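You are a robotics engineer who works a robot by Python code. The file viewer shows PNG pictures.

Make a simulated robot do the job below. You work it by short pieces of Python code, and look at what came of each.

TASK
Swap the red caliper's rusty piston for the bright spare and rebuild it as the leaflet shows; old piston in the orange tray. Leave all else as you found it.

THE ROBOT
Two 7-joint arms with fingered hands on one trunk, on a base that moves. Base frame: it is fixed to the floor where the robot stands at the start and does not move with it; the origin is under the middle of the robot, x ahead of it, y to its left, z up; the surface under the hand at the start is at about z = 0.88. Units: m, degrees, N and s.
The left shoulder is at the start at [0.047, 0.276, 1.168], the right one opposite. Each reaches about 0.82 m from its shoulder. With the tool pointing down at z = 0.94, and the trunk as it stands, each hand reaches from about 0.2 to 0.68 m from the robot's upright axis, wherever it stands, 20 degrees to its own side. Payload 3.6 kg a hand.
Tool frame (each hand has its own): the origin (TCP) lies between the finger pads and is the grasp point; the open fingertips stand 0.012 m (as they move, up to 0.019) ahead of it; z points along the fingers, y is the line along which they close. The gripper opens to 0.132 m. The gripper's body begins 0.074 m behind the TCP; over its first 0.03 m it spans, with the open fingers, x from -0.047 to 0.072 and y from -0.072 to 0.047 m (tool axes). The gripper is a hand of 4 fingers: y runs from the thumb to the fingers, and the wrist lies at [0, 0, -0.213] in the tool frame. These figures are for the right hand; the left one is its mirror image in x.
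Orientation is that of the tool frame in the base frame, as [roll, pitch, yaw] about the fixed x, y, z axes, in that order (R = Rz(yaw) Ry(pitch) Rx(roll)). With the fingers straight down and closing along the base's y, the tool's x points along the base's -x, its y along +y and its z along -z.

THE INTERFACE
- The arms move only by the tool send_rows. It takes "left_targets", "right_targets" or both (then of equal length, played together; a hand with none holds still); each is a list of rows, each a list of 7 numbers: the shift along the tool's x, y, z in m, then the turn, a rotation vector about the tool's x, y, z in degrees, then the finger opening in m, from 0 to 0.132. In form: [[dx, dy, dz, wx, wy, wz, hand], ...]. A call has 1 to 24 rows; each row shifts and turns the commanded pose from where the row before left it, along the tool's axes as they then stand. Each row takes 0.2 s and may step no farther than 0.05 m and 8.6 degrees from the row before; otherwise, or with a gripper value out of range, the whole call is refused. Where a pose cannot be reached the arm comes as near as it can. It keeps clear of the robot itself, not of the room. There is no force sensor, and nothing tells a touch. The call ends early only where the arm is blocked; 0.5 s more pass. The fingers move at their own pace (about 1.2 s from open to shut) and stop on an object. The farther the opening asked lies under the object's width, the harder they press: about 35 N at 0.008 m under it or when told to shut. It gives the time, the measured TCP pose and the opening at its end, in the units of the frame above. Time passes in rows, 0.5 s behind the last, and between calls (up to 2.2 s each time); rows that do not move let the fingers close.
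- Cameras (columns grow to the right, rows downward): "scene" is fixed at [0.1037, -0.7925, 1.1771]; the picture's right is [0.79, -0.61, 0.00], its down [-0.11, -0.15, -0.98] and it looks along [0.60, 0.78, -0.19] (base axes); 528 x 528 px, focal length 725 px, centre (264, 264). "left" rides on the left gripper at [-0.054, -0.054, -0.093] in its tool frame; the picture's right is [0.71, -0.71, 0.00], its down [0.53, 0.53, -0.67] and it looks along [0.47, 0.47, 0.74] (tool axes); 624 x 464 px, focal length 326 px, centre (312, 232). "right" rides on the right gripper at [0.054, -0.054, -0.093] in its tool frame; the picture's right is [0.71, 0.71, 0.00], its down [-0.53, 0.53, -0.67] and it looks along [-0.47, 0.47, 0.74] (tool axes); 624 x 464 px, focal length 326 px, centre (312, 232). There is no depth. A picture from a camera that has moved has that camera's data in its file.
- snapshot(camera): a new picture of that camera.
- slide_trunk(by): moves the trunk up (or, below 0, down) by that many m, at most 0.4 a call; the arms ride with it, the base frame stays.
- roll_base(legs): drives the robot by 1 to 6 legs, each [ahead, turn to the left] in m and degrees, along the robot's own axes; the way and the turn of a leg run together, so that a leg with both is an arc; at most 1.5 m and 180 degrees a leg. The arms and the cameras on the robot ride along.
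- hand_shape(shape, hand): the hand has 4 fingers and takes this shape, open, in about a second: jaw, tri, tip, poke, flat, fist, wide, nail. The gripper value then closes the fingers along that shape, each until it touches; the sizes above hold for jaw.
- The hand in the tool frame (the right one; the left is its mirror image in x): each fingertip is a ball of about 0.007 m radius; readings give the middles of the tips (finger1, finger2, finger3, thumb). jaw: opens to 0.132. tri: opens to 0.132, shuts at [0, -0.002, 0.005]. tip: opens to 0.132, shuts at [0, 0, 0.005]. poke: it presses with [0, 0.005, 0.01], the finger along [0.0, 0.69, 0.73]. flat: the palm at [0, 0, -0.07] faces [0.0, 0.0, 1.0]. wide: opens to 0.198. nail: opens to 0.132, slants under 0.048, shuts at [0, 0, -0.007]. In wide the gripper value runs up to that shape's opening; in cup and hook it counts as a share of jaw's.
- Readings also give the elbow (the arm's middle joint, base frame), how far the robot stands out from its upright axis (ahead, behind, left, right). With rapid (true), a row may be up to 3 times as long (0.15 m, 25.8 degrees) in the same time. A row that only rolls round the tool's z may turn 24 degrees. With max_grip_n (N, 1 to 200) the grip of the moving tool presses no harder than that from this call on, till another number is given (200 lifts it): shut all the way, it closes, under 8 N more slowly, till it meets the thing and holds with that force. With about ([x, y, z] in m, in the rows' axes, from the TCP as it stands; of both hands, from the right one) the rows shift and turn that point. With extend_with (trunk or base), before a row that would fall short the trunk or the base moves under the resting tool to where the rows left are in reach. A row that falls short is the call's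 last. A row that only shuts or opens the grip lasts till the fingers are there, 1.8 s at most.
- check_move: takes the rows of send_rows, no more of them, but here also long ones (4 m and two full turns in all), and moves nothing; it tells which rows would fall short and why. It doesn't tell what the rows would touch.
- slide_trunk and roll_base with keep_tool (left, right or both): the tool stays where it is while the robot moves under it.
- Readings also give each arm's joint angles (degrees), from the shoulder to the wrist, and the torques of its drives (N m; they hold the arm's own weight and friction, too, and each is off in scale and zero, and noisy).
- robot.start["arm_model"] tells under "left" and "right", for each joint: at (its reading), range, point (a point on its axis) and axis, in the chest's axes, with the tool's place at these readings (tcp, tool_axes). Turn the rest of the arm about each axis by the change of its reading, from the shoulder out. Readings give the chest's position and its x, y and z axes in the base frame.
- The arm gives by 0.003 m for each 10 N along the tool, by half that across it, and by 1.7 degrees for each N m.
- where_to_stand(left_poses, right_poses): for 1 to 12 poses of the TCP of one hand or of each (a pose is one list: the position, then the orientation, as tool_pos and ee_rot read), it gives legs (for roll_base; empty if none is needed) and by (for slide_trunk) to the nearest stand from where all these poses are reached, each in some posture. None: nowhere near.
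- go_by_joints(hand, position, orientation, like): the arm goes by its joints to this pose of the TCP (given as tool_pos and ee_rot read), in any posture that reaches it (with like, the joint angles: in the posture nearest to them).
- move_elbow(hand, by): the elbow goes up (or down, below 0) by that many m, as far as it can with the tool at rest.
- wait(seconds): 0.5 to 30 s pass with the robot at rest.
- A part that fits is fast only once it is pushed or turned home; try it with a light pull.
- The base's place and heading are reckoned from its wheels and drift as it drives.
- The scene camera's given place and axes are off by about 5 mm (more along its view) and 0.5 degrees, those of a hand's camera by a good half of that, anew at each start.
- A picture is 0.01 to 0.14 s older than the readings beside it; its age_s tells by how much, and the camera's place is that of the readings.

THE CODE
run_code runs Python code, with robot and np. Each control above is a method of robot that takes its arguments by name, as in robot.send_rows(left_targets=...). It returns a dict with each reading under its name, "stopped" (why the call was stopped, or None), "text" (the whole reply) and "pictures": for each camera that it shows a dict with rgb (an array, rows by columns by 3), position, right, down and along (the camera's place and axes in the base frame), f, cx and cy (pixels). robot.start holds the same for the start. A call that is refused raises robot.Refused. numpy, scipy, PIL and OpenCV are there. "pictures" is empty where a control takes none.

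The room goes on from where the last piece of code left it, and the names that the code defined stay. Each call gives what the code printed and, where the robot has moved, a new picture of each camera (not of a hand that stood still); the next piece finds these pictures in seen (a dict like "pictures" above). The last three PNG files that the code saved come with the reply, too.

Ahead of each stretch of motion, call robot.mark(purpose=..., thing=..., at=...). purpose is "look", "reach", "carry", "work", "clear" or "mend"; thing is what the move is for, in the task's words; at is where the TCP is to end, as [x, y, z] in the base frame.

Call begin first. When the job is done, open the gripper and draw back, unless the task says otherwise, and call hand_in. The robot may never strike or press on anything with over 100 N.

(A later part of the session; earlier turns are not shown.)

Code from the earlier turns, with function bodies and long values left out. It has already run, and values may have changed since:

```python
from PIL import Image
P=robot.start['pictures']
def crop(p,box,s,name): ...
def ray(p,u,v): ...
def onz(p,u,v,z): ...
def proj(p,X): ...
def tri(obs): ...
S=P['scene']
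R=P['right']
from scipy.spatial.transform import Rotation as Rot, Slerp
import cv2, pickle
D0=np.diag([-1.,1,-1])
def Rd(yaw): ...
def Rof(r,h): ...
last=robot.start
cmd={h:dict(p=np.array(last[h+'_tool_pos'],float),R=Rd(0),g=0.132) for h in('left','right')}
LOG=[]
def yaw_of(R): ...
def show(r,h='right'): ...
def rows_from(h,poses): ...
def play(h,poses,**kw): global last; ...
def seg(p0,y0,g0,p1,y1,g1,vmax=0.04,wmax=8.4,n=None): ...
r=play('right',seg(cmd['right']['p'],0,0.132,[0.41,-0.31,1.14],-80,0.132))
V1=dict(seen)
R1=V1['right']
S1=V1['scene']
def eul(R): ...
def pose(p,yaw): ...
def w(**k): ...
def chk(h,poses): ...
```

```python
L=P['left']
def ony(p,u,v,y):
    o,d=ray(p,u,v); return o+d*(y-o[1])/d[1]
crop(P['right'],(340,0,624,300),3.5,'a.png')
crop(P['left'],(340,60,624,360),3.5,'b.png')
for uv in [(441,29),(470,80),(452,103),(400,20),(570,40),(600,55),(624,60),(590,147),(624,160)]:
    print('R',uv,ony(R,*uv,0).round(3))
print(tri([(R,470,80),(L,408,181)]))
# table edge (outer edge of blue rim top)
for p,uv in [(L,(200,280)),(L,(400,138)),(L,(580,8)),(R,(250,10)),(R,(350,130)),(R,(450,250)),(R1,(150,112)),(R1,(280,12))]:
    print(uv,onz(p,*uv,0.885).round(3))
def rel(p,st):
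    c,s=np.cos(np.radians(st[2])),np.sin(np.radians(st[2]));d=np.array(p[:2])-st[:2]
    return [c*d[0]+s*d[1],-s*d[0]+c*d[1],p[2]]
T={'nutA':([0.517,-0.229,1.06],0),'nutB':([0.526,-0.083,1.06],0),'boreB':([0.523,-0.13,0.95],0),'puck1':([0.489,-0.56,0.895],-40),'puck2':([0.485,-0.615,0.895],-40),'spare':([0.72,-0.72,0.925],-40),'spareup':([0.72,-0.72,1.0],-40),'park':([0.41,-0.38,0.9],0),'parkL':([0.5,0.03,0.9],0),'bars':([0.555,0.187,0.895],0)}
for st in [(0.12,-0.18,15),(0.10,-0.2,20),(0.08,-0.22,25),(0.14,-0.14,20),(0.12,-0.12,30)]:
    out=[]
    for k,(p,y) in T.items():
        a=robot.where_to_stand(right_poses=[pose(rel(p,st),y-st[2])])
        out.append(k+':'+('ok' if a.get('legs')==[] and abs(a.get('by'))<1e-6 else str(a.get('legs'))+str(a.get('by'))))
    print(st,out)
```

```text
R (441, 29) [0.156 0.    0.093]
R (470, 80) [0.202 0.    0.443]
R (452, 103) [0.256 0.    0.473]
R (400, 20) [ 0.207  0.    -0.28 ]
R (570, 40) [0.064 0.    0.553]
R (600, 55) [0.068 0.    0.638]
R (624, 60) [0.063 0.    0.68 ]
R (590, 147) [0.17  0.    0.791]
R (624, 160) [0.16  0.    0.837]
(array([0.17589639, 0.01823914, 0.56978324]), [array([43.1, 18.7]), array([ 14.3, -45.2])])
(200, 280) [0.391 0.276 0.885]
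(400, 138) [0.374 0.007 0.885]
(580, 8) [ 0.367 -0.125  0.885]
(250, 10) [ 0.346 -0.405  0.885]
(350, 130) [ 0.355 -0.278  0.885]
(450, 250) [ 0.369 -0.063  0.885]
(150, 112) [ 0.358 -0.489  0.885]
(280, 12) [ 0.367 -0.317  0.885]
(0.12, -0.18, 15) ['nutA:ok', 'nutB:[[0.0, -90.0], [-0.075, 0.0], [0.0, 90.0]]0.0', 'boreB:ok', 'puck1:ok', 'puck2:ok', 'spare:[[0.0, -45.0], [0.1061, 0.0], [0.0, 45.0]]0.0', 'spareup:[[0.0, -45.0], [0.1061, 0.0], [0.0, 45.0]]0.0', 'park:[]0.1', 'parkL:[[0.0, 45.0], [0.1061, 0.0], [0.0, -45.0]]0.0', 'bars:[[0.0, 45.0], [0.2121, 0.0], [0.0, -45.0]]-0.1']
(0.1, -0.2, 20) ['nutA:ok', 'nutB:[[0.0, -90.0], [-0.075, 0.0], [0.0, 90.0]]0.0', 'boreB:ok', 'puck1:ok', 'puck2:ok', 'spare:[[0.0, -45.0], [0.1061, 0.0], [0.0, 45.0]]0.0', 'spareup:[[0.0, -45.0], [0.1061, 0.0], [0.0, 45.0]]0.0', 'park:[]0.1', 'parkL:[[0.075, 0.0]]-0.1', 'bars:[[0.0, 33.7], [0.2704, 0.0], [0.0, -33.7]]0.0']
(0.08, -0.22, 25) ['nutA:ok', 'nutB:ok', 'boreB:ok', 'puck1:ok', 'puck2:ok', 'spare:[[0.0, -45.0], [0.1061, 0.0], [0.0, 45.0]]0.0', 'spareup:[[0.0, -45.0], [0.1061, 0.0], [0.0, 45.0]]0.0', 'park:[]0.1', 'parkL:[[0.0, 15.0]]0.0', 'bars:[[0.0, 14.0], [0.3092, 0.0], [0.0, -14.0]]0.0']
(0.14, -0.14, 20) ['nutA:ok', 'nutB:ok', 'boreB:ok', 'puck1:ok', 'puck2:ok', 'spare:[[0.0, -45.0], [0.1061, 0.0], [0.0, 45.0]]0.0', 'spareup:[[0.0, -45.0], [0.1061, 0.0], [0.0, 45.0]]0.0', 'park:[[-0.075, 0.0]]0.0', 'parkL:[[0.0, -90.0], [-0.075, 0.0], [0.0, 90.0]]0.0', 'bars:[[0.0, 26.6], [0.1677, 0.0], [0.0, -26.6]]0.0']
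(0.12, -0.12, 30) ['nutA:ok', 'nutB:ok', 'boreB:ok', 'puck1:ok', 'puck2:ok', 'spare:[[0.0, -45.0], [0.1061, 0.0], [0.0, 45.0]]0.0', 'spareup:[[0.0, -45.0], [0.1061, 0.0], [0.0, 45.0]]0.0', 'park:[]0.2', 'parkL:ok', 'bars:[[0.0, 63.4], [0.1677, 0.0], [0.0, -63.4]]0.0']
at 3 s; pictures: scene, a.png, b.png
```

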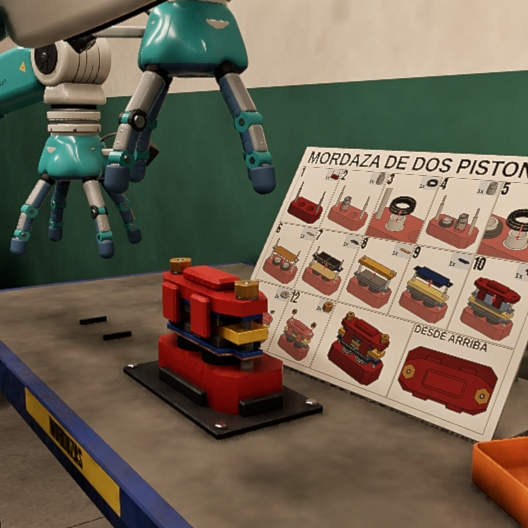

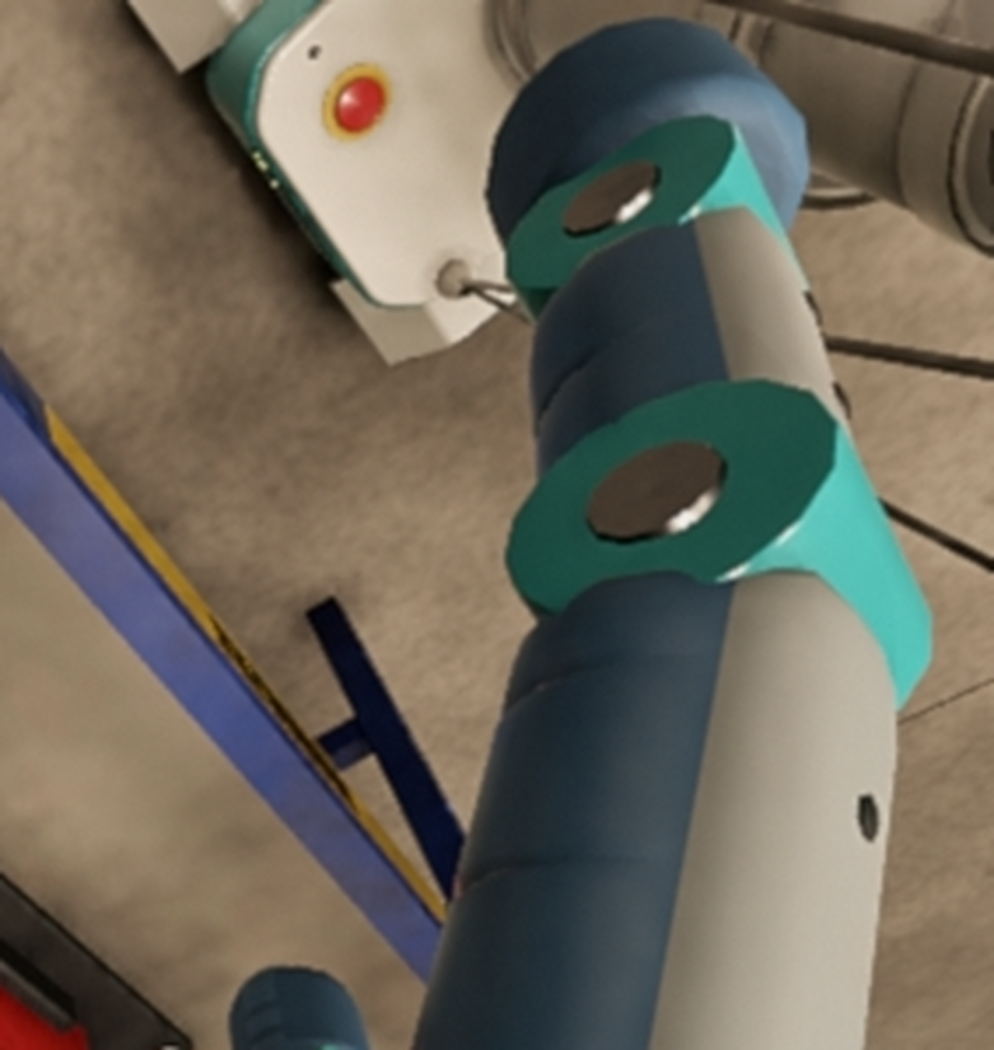

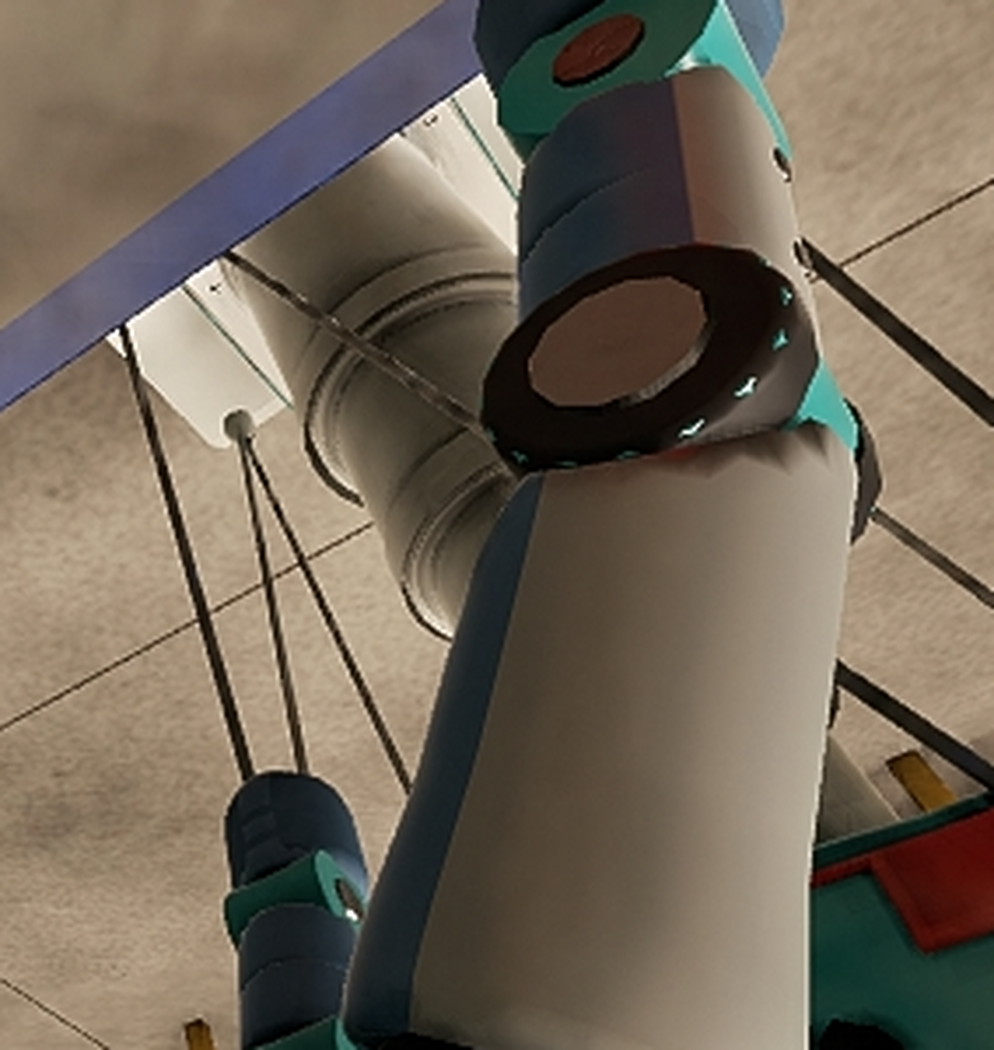

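```python
import time,re
def ok(h,p,yaw):
    r=robot.check_move(**{h+'_targets':rows_from(h,[(np.array(p,float),Rd(yaw),0.1)])})
    t=r['text']
    if 'fall short:' in t and 'would fall short' in t:
        m=re.search(r'row 1: (.*?); short by ([\d.]+) m and ([\d.]+)',t)
        return (m.group(1)[8:22]+' '+m.group(2)) if m else t[:80]
    return 'ok'
t0=time.time()
T['boreA']=([0.519,-0.18,0.95],0);T['tray']=([0.62,-0.55,0.95],-40)
T['park2']=([0.55,-0.36,0.9],0)
for st,dz in [((0.12,-0.18,15),0.0),((0.12,-0.18,15),0.08),((0.11,-0.2,25),0.08),((0.10,-0.23,25),0.08),((0.12,-0.2,20),0.12)]:
    out=[]
    for k,(p,y) in T.items():
        q=rel(p,st);q[2]-=dz
        out.append(k+':'+ok('right',q,-60))
    print(st,dz,out)
print(time.time()-t0)
for uv in [(590,290),(575,305),(624,285)]:
    print([onz(L,*uv,z).round(3) for z in (0.85,0.9,0.95,1.0)])
```

```text
(0.12, -0.18, 15) 0.0 ['nutA:ok', 'nutB:would meet the 0.028', 'boreB:ok', 'puck1:ok', 'puck2:ok', 'spare:ok', 'spareup:ok', 'park:at its end (1  0.094', 'parkL:would meet the 0.157', 'bars:would meet the 0.325', 'boreA:ok', 'tray:ok', 'park2:ok']
(0.12, -0.18, 15) 0.08 ['nutA:ok', 'nutB:would meet the 0.028', 'boreB:ok', 'puck1:ok', 'puck2:ok', 'spare:ok', 'spareup:ok', 'park: 6 at its end  0.105', 'parkL:would meet the 0.182', 'bars:would meet the 0.339', 'boreA:ok', 'tray:ok', 'park2:ok']
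(0.11, -0.2, 25) 0.08 ['nutA:ok', 'nutB:ok', 'boreB:ok', 'puck1:ok', 'puck2:ok', 'spare:ok', 'spareup:ok', 'park:at its end (1  0.167', 'parkL:would meet the 0.153', 'bars:would meet the 0.297', 'boreA:ok', 'tray:ok', 'park2:ok']
(0.1, -0.23, 25) 0.08 ['nutA:ok', 'nutB:ok', 'boreB:ok', 'puck1:ok', 'puck2:ok', 'spare:ok', 'spareup:ok', 'park: 6 at its end  0.128', 'parkL:would meet the 0.175', 'bars:would meet the 0.325', 'boreA:ok', 'tray:ok', 'park2:ok']
(0.12, -0.2, 20) 0.12 ['nutA:ok', 'nutB:would meet the 0.016', 'boreB:ok', 'puck1:ok', 'puck2:ok', 'spare:ok', 'spareup:ok', 'park: 6 at its end  0.138', 'parkL:would meet the 0.203', 'bars:would meet the 0.34', 'boreA:ok', 'tray:ok', 'park2:ok']
11.916841268539429
[array([-0.021, -0.045,  0.85 ]), array([ 0.073, -0.042,  0.9  ]), array([ 0.167, -0.039,  0.95 ]), array([ 0.261, -0.036,  1.   ])]
[array([-0.044, -0.019,  0.85 ]), array([ 0.054, -0.02 ,  0.9  ]), array([ 0.152, -0.022,  0.95 ]), array([ 0.25 , -0.023,  1.   ])]
[array([-0.041, -0.081,  0.85 ]), array([ 0.056, -0.072,  0.9  ]), array([ 0.153, -0.062,  0.95 ]), array([ 0.251, -0.053,  1.   ])]
at 3 s; pictures: scene
```

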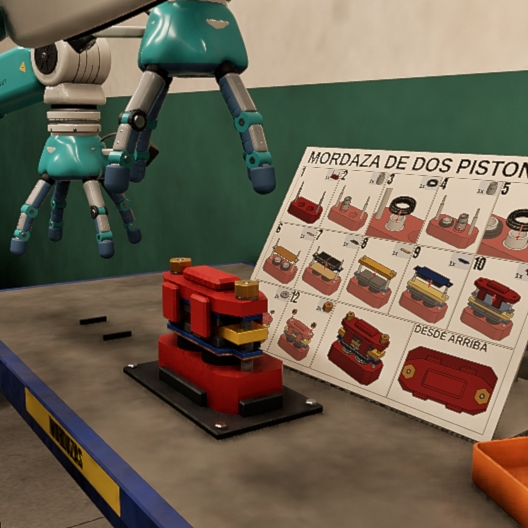

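```python
def ok2(h,p,yaw):
    t=robot.check_move(**{h+'_targets':rows_from(h,[(np.array(p,float),Rd(yaw),0.1)])})['text']
    if 'would fall short' not in t: return '#'
    return '.' if 'no clear posture' in t else 'p'
xs=np.arange(0.28,0.66,0.04); ys=np.arange(0.08,-0.70,-0.06)
for z in (0.89-0.10,):
    print('z',z,'   x:',xs.round(2))
    for y in ys:
        print('%5.2f'%y,' '.join(ok2('right',[x,y,z],-60) for x in xs))
for z in (1.06-0.10,):
    print('z',z)
    for y in (0.08,0.05,0.02,-0.01,-0.04,-0.07):
        print('%5.2f'%y,' '.join(ok2('right',[x,y,z],-60) for x in xs))
```

```text
z 0.79    x: [0.28 0.32 0.36 0.4  0.44 0.48 0.52 0.56 0.6  0.64]
 0.08 # # p p p p p . . .
 0.02 # # p p p p p p p .
-0.04 # # # # p p # # p p
-0.10 # # # # # # # # # p
-0.16 # # # # # # # # # p
-0.22 # # # # # # # # # p
-0.28 # # # # # # # # # p
-0.34 # # # # # # # # # p
-0.40 # # # # # # # # # p
-0.46 # # # # # # # # # p
-0.52 # # # # # # # # p .
-0.58 # # # # # # # p p .
-0.64 # # # # # # p p . .
z 0.9600000000000001
 0.08 # # # p p . . . . .
 0.05 # # # p p p . . . .
 0.02 # # # p p p p p . .
-0.01 # # # p p p p p . .
-0.04 # # # # p p p p # .
-0.07 # # # # # # p # # .
at 3 s; pictures: scene
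```

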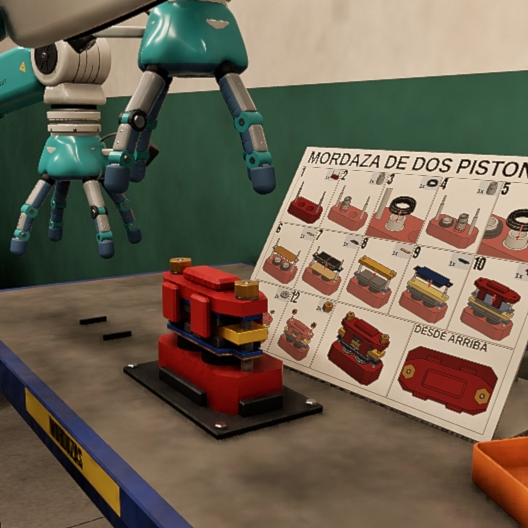

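```python
for uv in [(432,173),(470,250),(445,207)]:
    print(onz(R,*uv,0.03).round(3))
for uv in [(400,20),(452,103),(403,27),(449,87)]:
    print([onz(R,*uv,z).round(3) for z in (0.15,0.25,0.32)])
print(onz(S,260,262,0.885),onz(S,0,290,0.885),onz(L,0,298,0.885),onz(L,70,332,0.885))
for uv in [(233,328),(233,331)]:print(onz(R1,*uv,0.883))
crop(R1,(0,0,312,464),2.5,'a.png')
```

```text
[0.438 0.451 0.03 ]
[0.541 0.979 0.03 ]
[0.49  0.646 0.03 ]
[array([ 0.23 , -0.118,  0.15 ]), array([ 0.235, -0.145,  0.25 ]), array([ 0.239, -0.164,  0.32 ])]
[array([0.242, 0.183, 0.15 ]), array([0.247, 0.126, 0.25 ]), array([0.249, 0.087, 0.32 ])]
[array([ 0.233, -0.098,  0.15 ]), array([ 0.238, -0.128,  0.25 ]), array([ 0.242, -0.148,  0.32 ])]
[array([0.225, 0.132, 0.15 ]), array([0.23 , 0.081, 0.25 ]), array([0.235, 0.044, 0.32 ])]
[1.05254006 0.45631629 0.885     ] [0.50832699 0.52322433 0.885     ] [0.5483582  0.48244262 0.885     ] [0.45863625 0.50394637 0.885     ]
[ 0.72247119 -0.71687771  0.883     ]
[ 0.73042098 -0.72451306  0.883     ]
at 3 s; pictures: a.png
```

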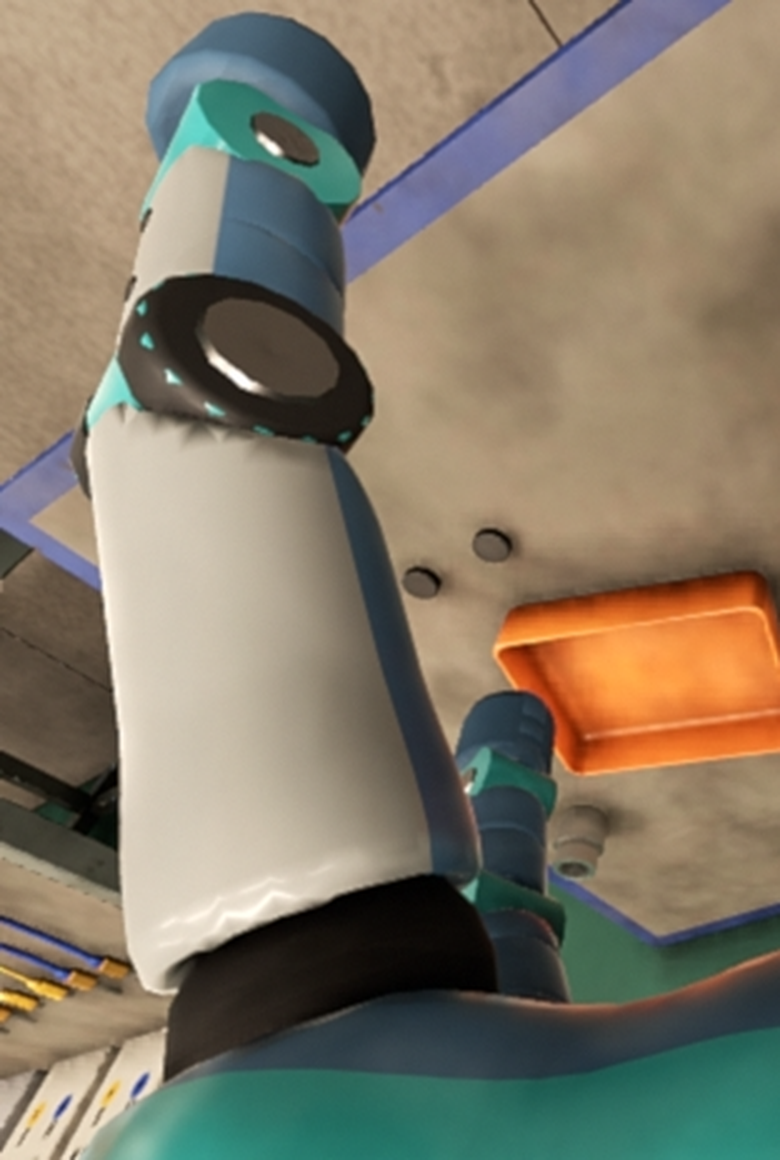

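```python
robot.mark(purpose='reach',thing='red caliper and spare piston',at=[0.545,-0.165,1.139])
r=robot.slide_trunk(by=0.10);print(r['stopped'],r['left_tool_pos'],r['right_tool_pos'],r['chest position'])
r=robot.roll_base(legs=[[0,-69.7],[0.286,0],[0,79.7]]);print(r['text']);last=r
```

```text
None [0.4559, 0.0271, 1.1379] [0.4091, -0.3095, 1.2406] [0.0034, 0.0005, 1.2442]
t: 14.2
left_tool_pos: [0.5483, -0.1847, 1.1406]
left_ee_rot: [-180.0, -0.1, -169.7]
left_finger_gap: 0.1317
left_shape: jaw
left_fingertips: [[-0.0732, 0.0005, 0.0047], [0.0003, 0.0738, 0.0049], [0.0727, 0.0001, 0.0048], [-0.0001, -0.0731, 0.0054]]
left_joint angles: [95.2, 27.8, -66.9, 82.5, -83.2, 97.8, -15.3]
left_joint torques: [16.01, 4.06, 5.67, 1.0, -0.03, -0.09, -0.07]
left_elbow: [0.4005, 0.0579, 1.3115]
right_tool_pos: [0.5619, -0.5228, 1.242]
right_ee_rot: [-179.9, -0.1, 110.5]
right_finger_gap: 0.1319
right_shape: jaw
right_fingertips: [[0.0722, 0.0003, 0.0049], [-0.0006, 0.0719, 0.005], [-0.0725, -0.001, 0.0057], [-0.0006, -0.0723, 0.0049]]
right_joint angles: [82.2, 70.9, -44.2, 103.9, 107.4, -115.3, 46.4]
right_joint torques: [13.32, 3.27, 4.92, -1.44, -0.14, 0.02, -0.07]
right_elbow: [0.4335, -0.7488, 1.3249]
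trunk travel left (down, up): [-0.522, 0.153]
robot x, y, heading: [0.1087, -0.2926, 10.4]
stands out: [0.535, 0.259, 0.361, 0.581]
chest position: [0.1066, -0.2924, 1.2448]
chest axes: [[0.984, 0.178, -0.0071], [-0.178, 0.984, 0.0], [0.007, 0.0013, 1.0]]
at 14 s; pictures: scene, right, left
```

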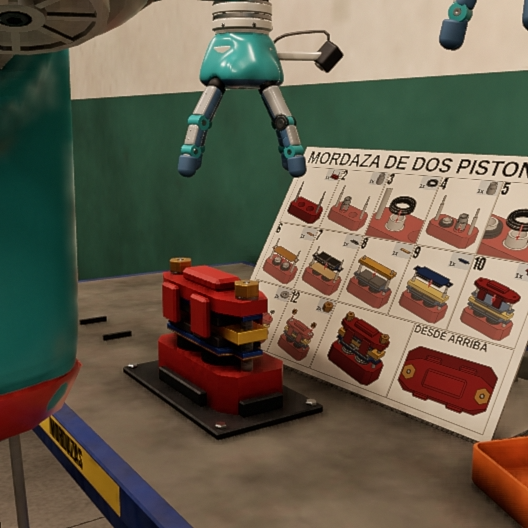

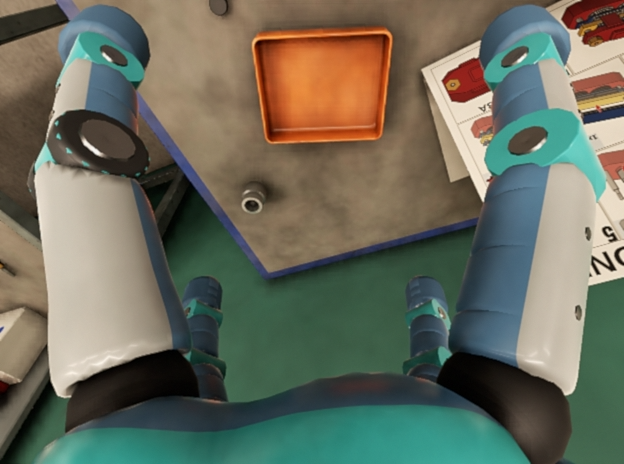

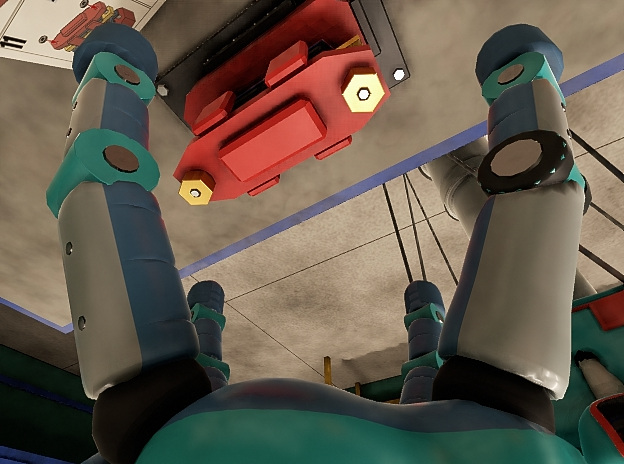

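```python
V2=dict(seen);L2=V2['left'];R2=V2['right'];S2=V2['scene']
print({k:v for k,v in L2.items() if k!='rgb'});print({k:v for k,v in S2.items() if k!='rgb'})
def grid(p,box,s,name,step=10,pts=None):
    im=np.array(Image.fromarray(p['rgb']).crop(box).resize((int((box[2]-box[0])*s),int((box[3]-box[1])*s)),Image.BICUBIC))
    im=np.ascontiguousarray(im)
    for u in range(int(np.ceil(box[0]/step))*step,box[2],step):
        x=int((u-box[0])*s);cv2.line(im,(x,0),(x,8),(0,255,255),1);cv2.putText(im,str(u),(x+2,20),0,0.4,(0,255,255),1)
    for v in range(int(np.ceil(box[1]/step))*step,box[3],step):
        y=int((v-box[1])*s);cv2.line(im,(0,y),(8,y),(0,255,255),1);cv2.putText(im,str(v),(10,y+4),0,0.4,(0,255,255),1)
    if pts is not None:
        for q in np.atleast_2d(pts):
            cv2.circle(im,(int(round((q[0]-box[0])*s*4)),int(round((q[1]-box[1])*s*4))),5,(0,255,0),-1,cv2.LINE_AA,2)
    if name: Image.fromarray(im).save(name)
    return im
grid(L2,(150,0,420,220),4.5,'a.png')
grid(R2,(220,165,290,235),10,'b.png')
print(onz(L2,363.5,94,1.025),onz(L2,195,193,1.025),onz(L2,399,74,0.894),onz(L2,163,90,0.894))
print(onz(R2,254,190,0.883),onz(R2,218,5,0.888))
```

```text
{'position': array([ 0.6083, -0.2268,  1.2327]), 'right': array([-5.697e-01, -8.219e-01,  8.000e-04]), 'down': array([-0.6105,  0.4238,  0.6691]), 'along': array([-0.5502,  0.3806, -0.7432]), 'f': 325.9, 'cx': 312.0, 'cy': 232.0, 'age_s': 0.086}
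{'position': array([ 0.1037, -0.7924,  1.1771]), 'right': array([ 0.7928, -0.6095,  0.    ]), 'down': array([-0.1133, -0.1473, -0.9826]), 'along': array([ 0.5988,  0.779 , -0.1858]), 'f': 725.3, 'cx': 264.0, 'cy': 264.0, 'age_s': 0.102}
[ 0.53105706 -0.21237895  1.025     ] [ 0.53954647 -0.06918818  1.025     ] [ 0.47937065 -0.24084835  0.894     ] [ 0.60053495 -0.03972795  0.894     ]
[ 0.73575957 -0.7101256   0.883     ] [ 0.4989915  -0.61294829  0.888     ]
at 14 s; pictures: a.png, b.png
```

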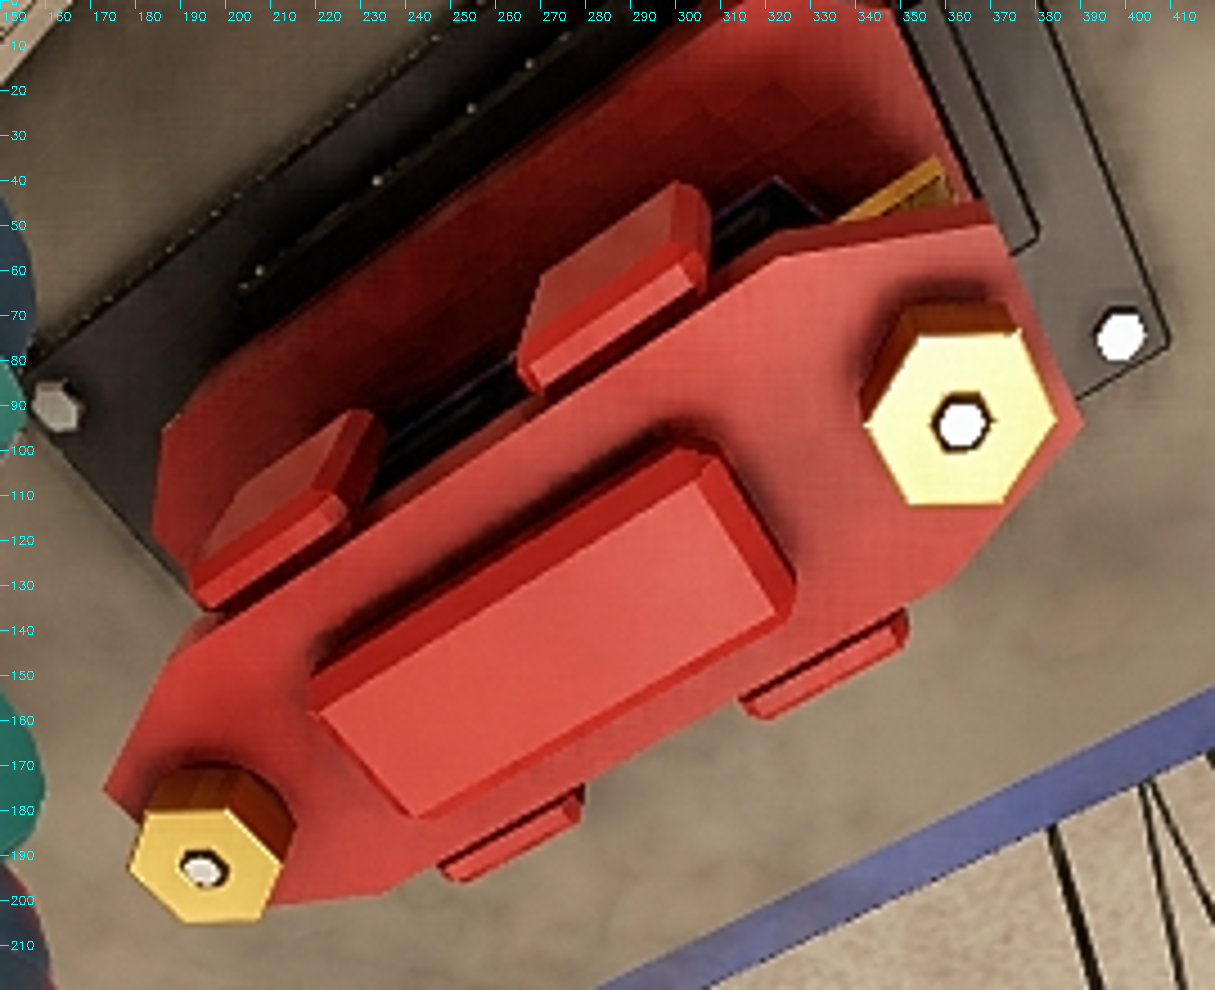

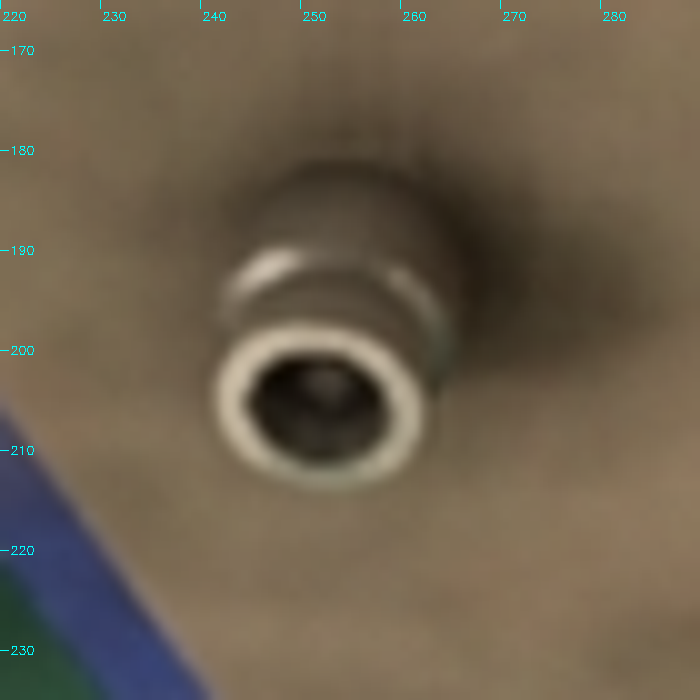

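```python
for nm,c in (('B',[(182,180),(200,180),(212,192),(208,204),(190,205),(178,193)]),('A',[(354,74),(376,73),(385,93),(373,112),(352,112),(342,94)])):
    X=np.array([onz(L2,*q,1.025) for q in c]);m=X.mean(0);d=X-m
    print(nm,m,np.linalg.norm(d,axis=1).round(4),(np.degrees(np.arctan2(d[:,1],d[:,0]))%60).round(1))
YAW={'left':10.3,'right':-69.5}
def sync(h,r=None):
    r=r or last
    cmd[h]['p']=np.array(r[h+'_tool_pos'],float);cmd[h]['R']=Rof(r,h)
    y=yaw_of(cmd[h]['R']);YAW[h]=y+360*np.round((YAW[h]-y)/360)
def go(h,wps,**kw):
    # wps: list of (pos,yaw,grip[,vmax])
    p,y,g=cmd[h]['p'],YAW[h],cmd[h]['g'];poses=[]
    for w_ in wps:
        q=p if w_[0] is None else np.array(w_[0],float);yy=y if w_[1] is None else w_[1];gg=g if w_[2] is None else w_[2]
        poses+=seg(p,y,g,q,yy,gg,vmax=w_[3] if len(w_)>3 else 0.04,wmax=8.2);p,y,g=q,yy,gg
    YAW[h]=y
    return play(h,poses,**kw)
sync('left');sync('right')
VIEWS={'left':[],'right':[]}
def keep(h,r=None,pic=None):
    r=r or last;pic=pic or r['pictures'][h]
    v=dict(pic);v['tp']=np.array(r[h+'_tool_pos']);v['tR']=Rof(r,h);v['tips']=np.array(r[h+'_fingertips']);VIEWS[h].append(v);return v
keep('left',last,L2);keep('right',last,R2)
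robot.mark(purpose='reach',thing='far nut of the caliper',at=[0.5395,-0.069,1.065])
r=go('left',[([0.543,-0.115,1.10],-65,0.11)])
print(r['pictures'].keys())
```

```text
B [ 0.53978362 -0.06953354  1.025     ] [0.0134 0.0131 0.0132 0.0134 0.0139 0.0133] [56.9 55.9 57.6 60.  55.3 56.9]
A [ 0.53128314 -0.21259033  1.025     ] [0.0133 0.0134 0.0132 0.0137 0.0132 0.0134] [56.8 58.  56.5 57.3 56.9 56.6]
t 16.8 stop None | pos [ 0.5442 -0.116   1.0973] yaw -64.9 err mm [ 1.2 -1.  -2.7] rot [-0.09 -0.04  0.1 ] gap 0.1075
   q [86.6, 37.8, -66.4, 91.9, -87.3, 96.0, -93.6] tau [16.17, 2.91, 5.34, 1.41, 0.11, -0.02, -0.1]
dict_keys([])
at 17 s; pictures: scene, left
```

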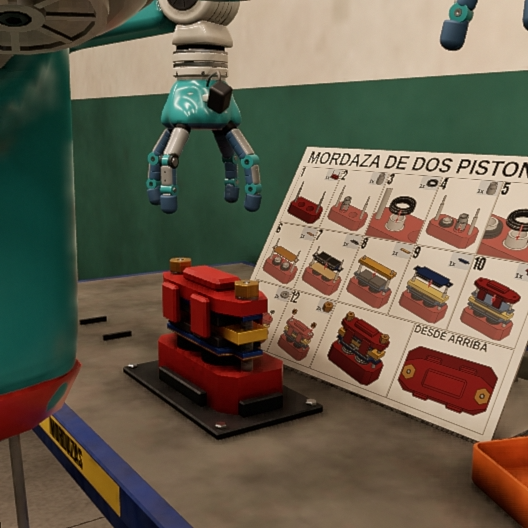

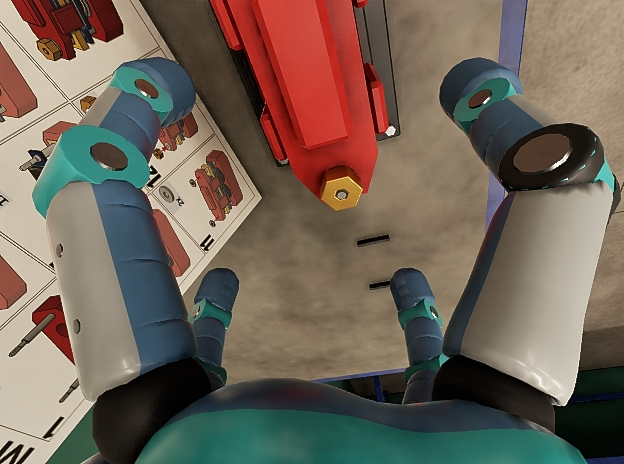

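```python
def snap(h):
    global last
    r=robot.snapshot(camera=h)
    return r
r=snap('left');print(r.keys());print(r['text'])
L3=seen['left'];print(L3['position'],r['pictures']['left']['position'])
keep('left',last,L3)
print(tri([(L2,195,193),(L3,341.5,195)]))
r=go('left',[([0.5395,-0.069,1.065],-123,0.06)])
print(r['left_fingertips'])
```

```text
dict_keys(['stopped', 'text', 'taken', 'pictures'])
taken
[ 0.5156 -0.1853  1.1915] [ 0.5156 -0.1853  1.1915]
(array([ 0.53918978, -0.06791158,  1.02405751]), [array([-0.5,  0.3]), array([-0.1, -0.7])])
t 19.6 stop None | pos [ 0.5391 -0.0696  1.0667] yaw -122.9 err mm [-0.4 -0.6  1.7] rot [0.  0.  0.1] gap 0.0599
   q [81.2, 43.7, -67.0, 95.7, -90.0, 93.5, -155.3] tau [16.01, 3.59, 5.9, 1.66, 0.06, 0.04, 0.07]
[[-0.0363, 0.0, 0.006], [0.0009, 0.0361, 0.0059], [0.0364, 0.0001, 0.0045], [0.0002, -0.037, 0.0047]]
at 20 s; pictures: scene, left
```

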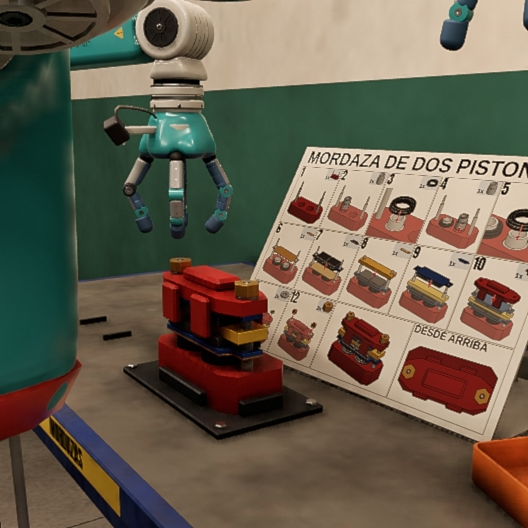

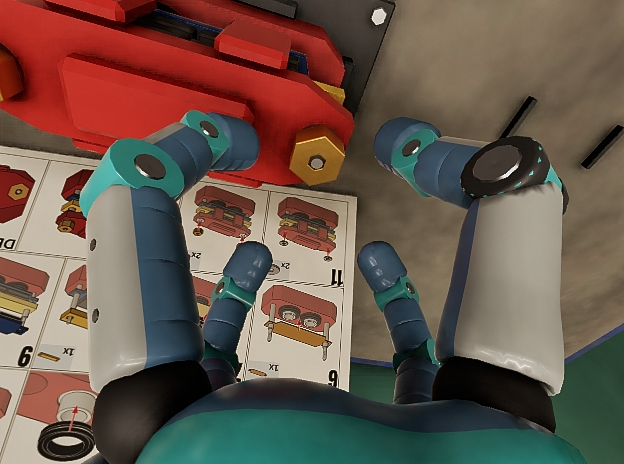

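```python
L4=seen['left'];S4=seen['scene'];keep('left',last,L4)
def camR(p): return np.stack([p['right'],p['down'],p['along']],1)
MNT={}
for h in('left','right'):
    ms=[]
    for r_ in (robot.start,):
        p=r_['pictures'][h];Rt=Rof(r_,h)
        print(h,Rt.T@(p['position']-r_[h+'_tool_pos']));print((Rt.T@camR(p)).round(4))
grid(L4,(260,100,400,200),8,'a.png')
grid(L3,(300,110,420,220),8,'b.png')
grid(S4,(120,180,280,300),7,'c.png')
print(L4['position'],last['left_tool_pos'])
```

```text
left [-0.05284293 -0.0535926  -0.09379237]
[[ 7.075e-01  5.263e-01  4.716e-01]
 [-7.067e-01  5.270e-01  4.720e-01]
 [-1.000e-04 -6.672e-01  7.448e-01]]
right [ 0.0525 -0.0552 -0.094 ]
[[ 0.7076 -0.5271 -0.4708]
 [ 0.7066  0.5255  0.4739]
 [-0.0024 -0.668   0.7442]]
[ 0.4634 -0.0835  1.1572] [0.5391, -0.0696, 1.0667]
at 20 s; pictures: a.png, b.png, c.png
```

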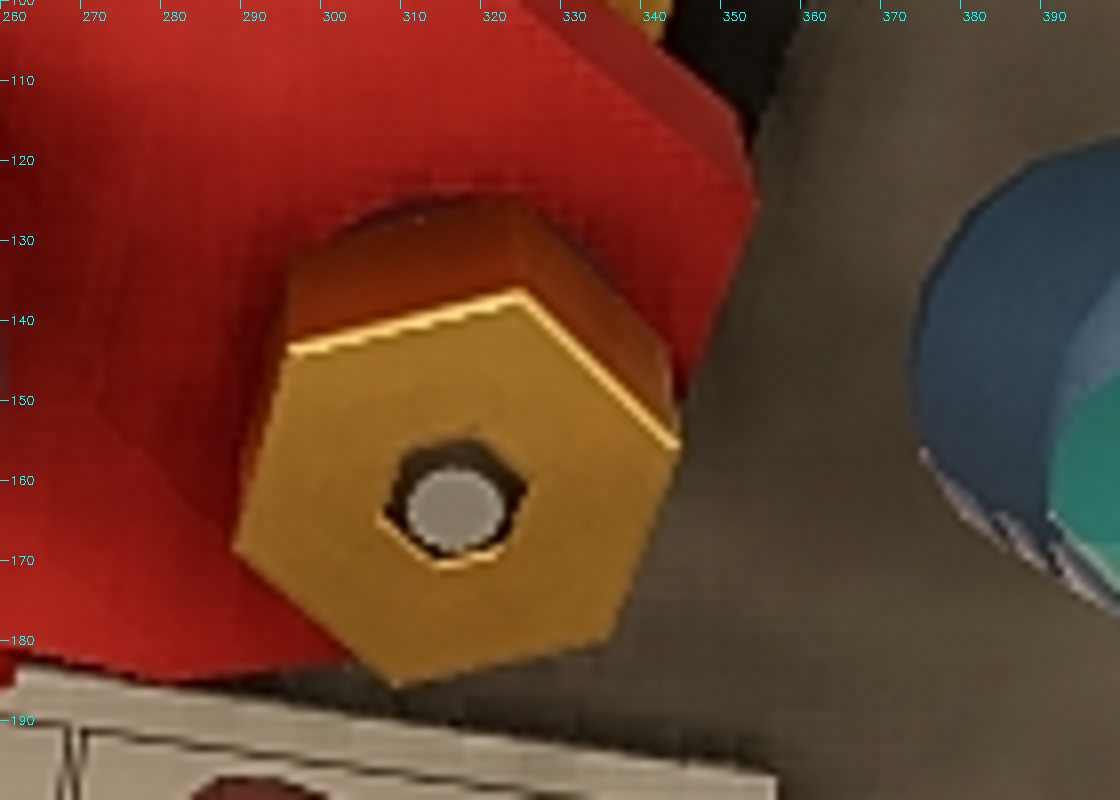

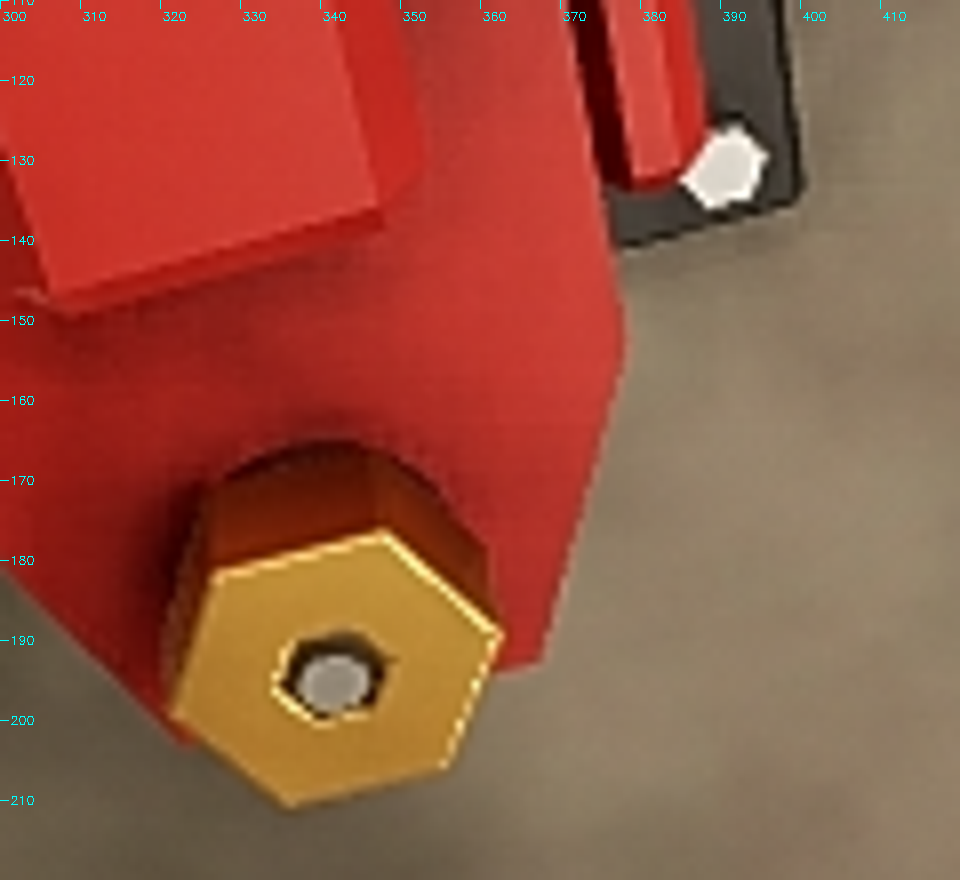

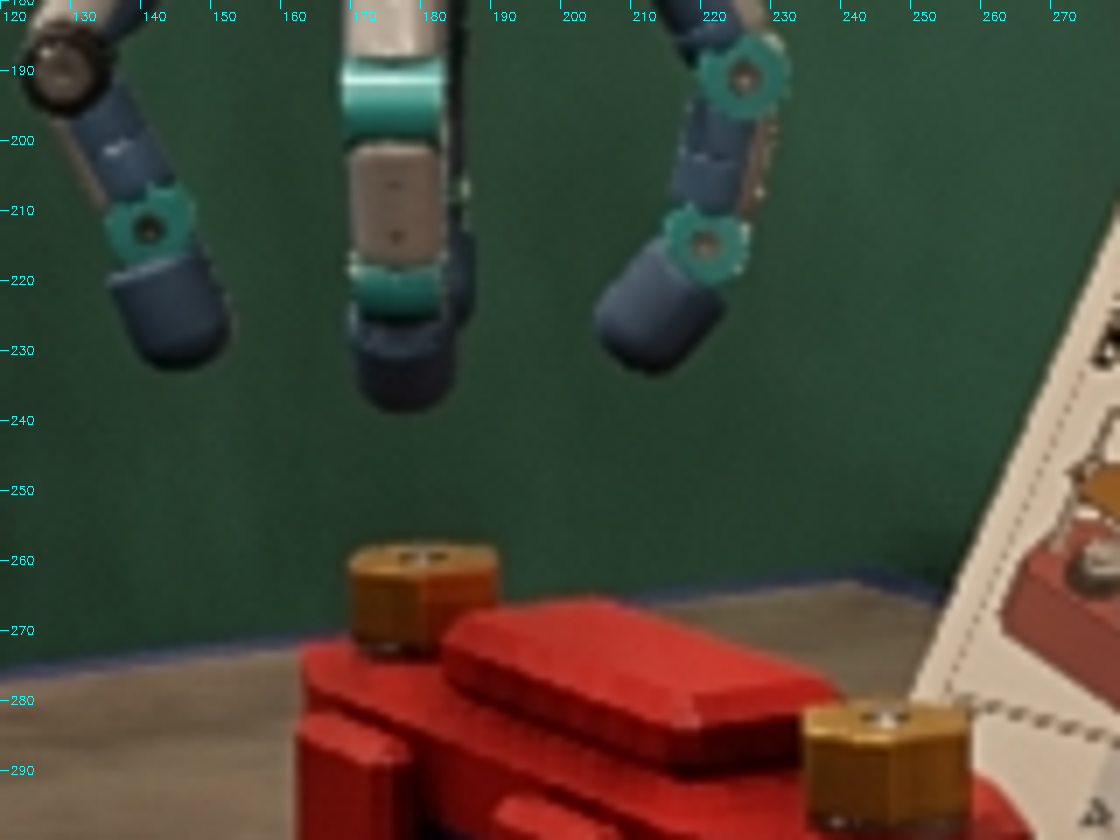

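```python
from scipy.optimize import least_squares
s2=np.sqrt(.5);ca,sa=0.7450,0.6671
MP={'left':np.array([-0.0537,-0.0537,-0.0932]),'right':np.array([0.0537,-0.0537,-0.0932])}
MR={'left':np.array([[s2,-s2,0],[s2*ca,s2*ca,-sa],[s2*sa,s2*sa,ca]]).T,'right':np.array([[s2,s2,0],[-s2*ca,s2*ca,-sa],[-s2*sa,s2*sa,ca]]).T}
CAL={'left':np.zeros(6),'right':np.zeros(6)}
def cam(v,cal=None,dp=0):
    h=v['h'];c=CAL[h] if cal is None else cal
    Rc=v['cR']@MR[h]@Rot.from_rotvec(c[3:]).as_matrix()
    return dict(rgb=v['rgb'],position=v['cp']+dp+v['cR']@(MP[h]+c[:3]),right=Rc[:,0],down=Rc[:,1],along=Rc[:,2],f=v['f'],cx=v['cx'],cy=v['cy'])
def view(h,pic=None,cp=None,cR=None):
    pic=pic or seen[h]
    v=dict(pic);v['h']=h;v['cp']=np.array(cmd[h]['p'] if cp is None else cp,float);v['cR']=cmd[h]['R'].copy() if cR is None else cR
    Rt=camR(pic)@MR[h].T;v['mp']=pic['position']-Rt@MP[h];v['mR']=Rt
    print('picture pose - cmd: mm',((v['mp']-v['cp'])*1000).round(1),'deg',Rot.from_matrix(Rt@v['cR'].T).as_rotvec(degrees=True).round(2))
    return v
l2=view('left',L2,[0.5483,-0.1847,1.1406],Rd(10.3));l3=view('left',L3,[0.543,-0.115,1.10],Rd(-65));l4=view('left',L4)
def hexpts(c,r,a): 
    t=np.radians(a+60*np.arange(6));return np.array(c)+r*np.stack([np.cos(t),np.sin(t),0*t],1)
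def near_res(pp,obs):
    obs=np.array(obs,float);d=obs[:,None]-pp[None];i=np.argmin((d**2).sum(2),1);return (obs-pp[i]).ravel()
OB=[(l2,'B',[(182,180),(200.3,180),(212.2,192),(208,204.3),(190,205),(178,193)]),(l2,'A',[(354,74),(376.5,73),(385,93.3),(373,112),(352,112),(342,94.3)]),
(l3,'B',[(326.5,182),(348,176.2),(362.7,189.5),(355.8,206),(336,211),(321,199.3)]),
(l4,'B',[(296,143.5),(325.2,136),(345,155.8),(336,179.8),(309.5,186),(289,168.7)]),
(l3,'fl',[(390.5,130.8)]),(l4,'fl',[(378.5,16.5)])]
def f(x):
    cal=x[:6];res=list(cal[:3]/0.002)+list(cal[3:]/0.004)+list(x[17:]/0.0006)
    dps={id(l2):x[17:20],id(l3):x[20:23],id(l4):x[23:26]}
    for v,k,o in OB:
        X={'B':hexpts(x[6:9],x[9],x[10]),'A':hexpts([x[11],x[12],x[8]],x[9],x[10]),'fl':x[None,13:16]}[k]
        res+=list(near_res(proj(cam(v,cal,dps[id(v)]),X),o)/0.5)
    return np.array(res)
x0=np.r_[np.zeros(6),0.5395,-0.069,1.024,0.0133,57,0.531,-0.212,0.49,-0.03,0.894,0,np.zeros(9)]
s=least_squares(f,x0,x_scale=0.001);print(s.x.round(4),s.cost)
CAL['left']=s.x[:6].copy()
print('tips',proj(cam(l4),l4['cp']+np.array(last['left_fingertips'])@l4['cR'].T))
grid(L4,(190,90,450,310),4,'a.png',pts=proj(cam(l4),l4['cp']+np.array([[-.0365,0,.005],[0,.0365,.005],[.0365,0,.005],[0,-.0365,.005]])@l4['cR'].T))
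```

```text
picture pose - cmd: mm [-2.7  1.2 -0.9] deg [ 0.05  0.15 -0.03]
picture pose - cmd: mm [-1.2  1.  -1.7] deg [-0.03 -0.17  0.06]
picture pose - cmd: mm [-1.7  1.5 -0.8] deg [ 0.06 -0.12  0.12]
[-4.000000e-04  4.000000e-04 -0.000000e+00  4.000000e-04 -8.000000e-04
 -1.300000e-03  5.415000e-01 -6.680000e-02  1.021600e+00  1.370000e-02
  5.680800e+01  5.329000e-01 -2.129000e-01  4.938000e-01 -3.300000e-02
  8.945000e-01 -6.272613e+02 -2.000000e-04  1.000000e-04  1.000000e-04
  1.000000e-04 -3.000000e-04 -3.000000e-04  0.000000e+00  2.000000e-04
  2.000000e-04] 5.709587537019723
tips [[236.18083192 144.88905154]
 [256.33754406 254.89581656]
 [372.97823086 256.81028451]
 [394.75298733 145.91885754]]
at 20 s; pictures: a.png
```

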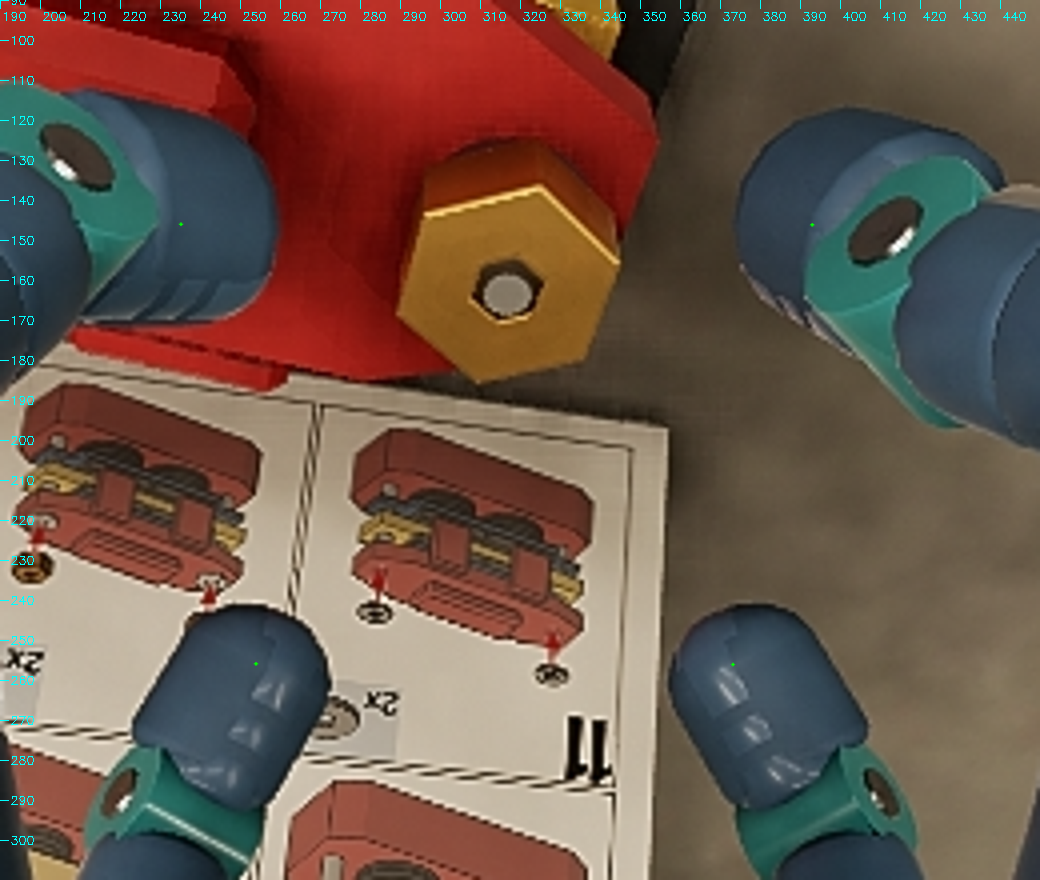

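```python
NB=np.array([0.5415,-0.0668,1.0216])
robot.mark(purpose='reach',thing='far nut of the caliper',at=list(NB))
r=go('left',[(NB+[0,0,0.012],None,0.046,0.02),(NB,None,0.046,0.007),(None,None,0.010)])
print(np.array(r['left_fingertips']))
```

```text
t 22.0 stop None | pos [ 0.5395 -0.0686  1.0206] yaw -123.0 err mm [-2.  -1.8 -1. ] rot [-0.03  0.14 -0.  ] gap 0.0251
   q [77.2, 42.5, -69.6, 95.5, -94.1, 89.6, -155.7] tau [17.45, 6.06, 6.58, 0.75, -0.84, 0.55, 0.1]
[[-0.0135  0.0001  0.0022]
 [-0.0004  0.0165  0.004 ]
 [ 0.0181  0.      0.0038]
 [-0.0001 -0.0146  0.0031]]
at 22 s; pictures: scene, left
```

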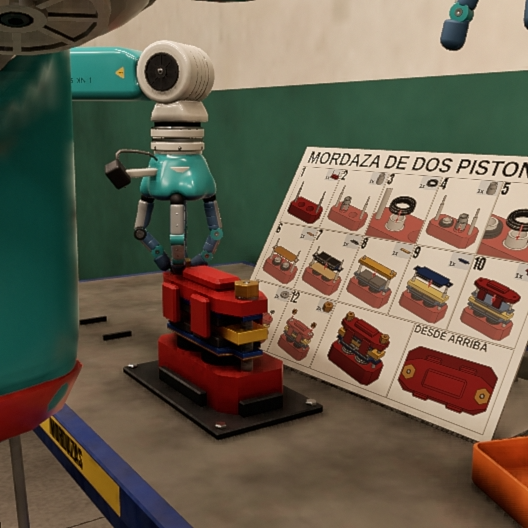

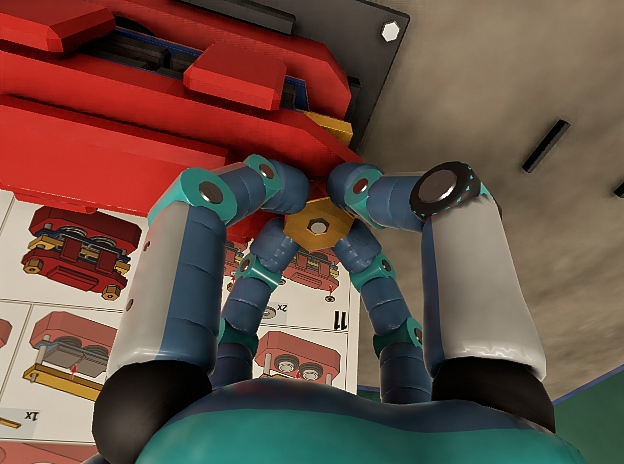

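```python
l5=view('left')
print(proj(cam(l5),NB),proj(cam(l5),s.x[13:16]))
grid(l5,(250,150,390,290),7,'a.png',pts=proj(cam(l5),hexpts(NB,0.0137,56.8)))
grid(l5,(340,0,440,70),7,'b.png',pts=proj(cam(l5),s.x[13:16]))
grid(seen['scene'],(120,210,280,310),7,'c.png')
```

```text
picture pose - cmd: mm [-3.1 -1.7 -2.6] deg [ 0.03  0.02 -0.03]
[313.76030268 216.90800556] [387.75425516  24.74791486]
at 22 s; pictures: a.png, b.png, c.png
```

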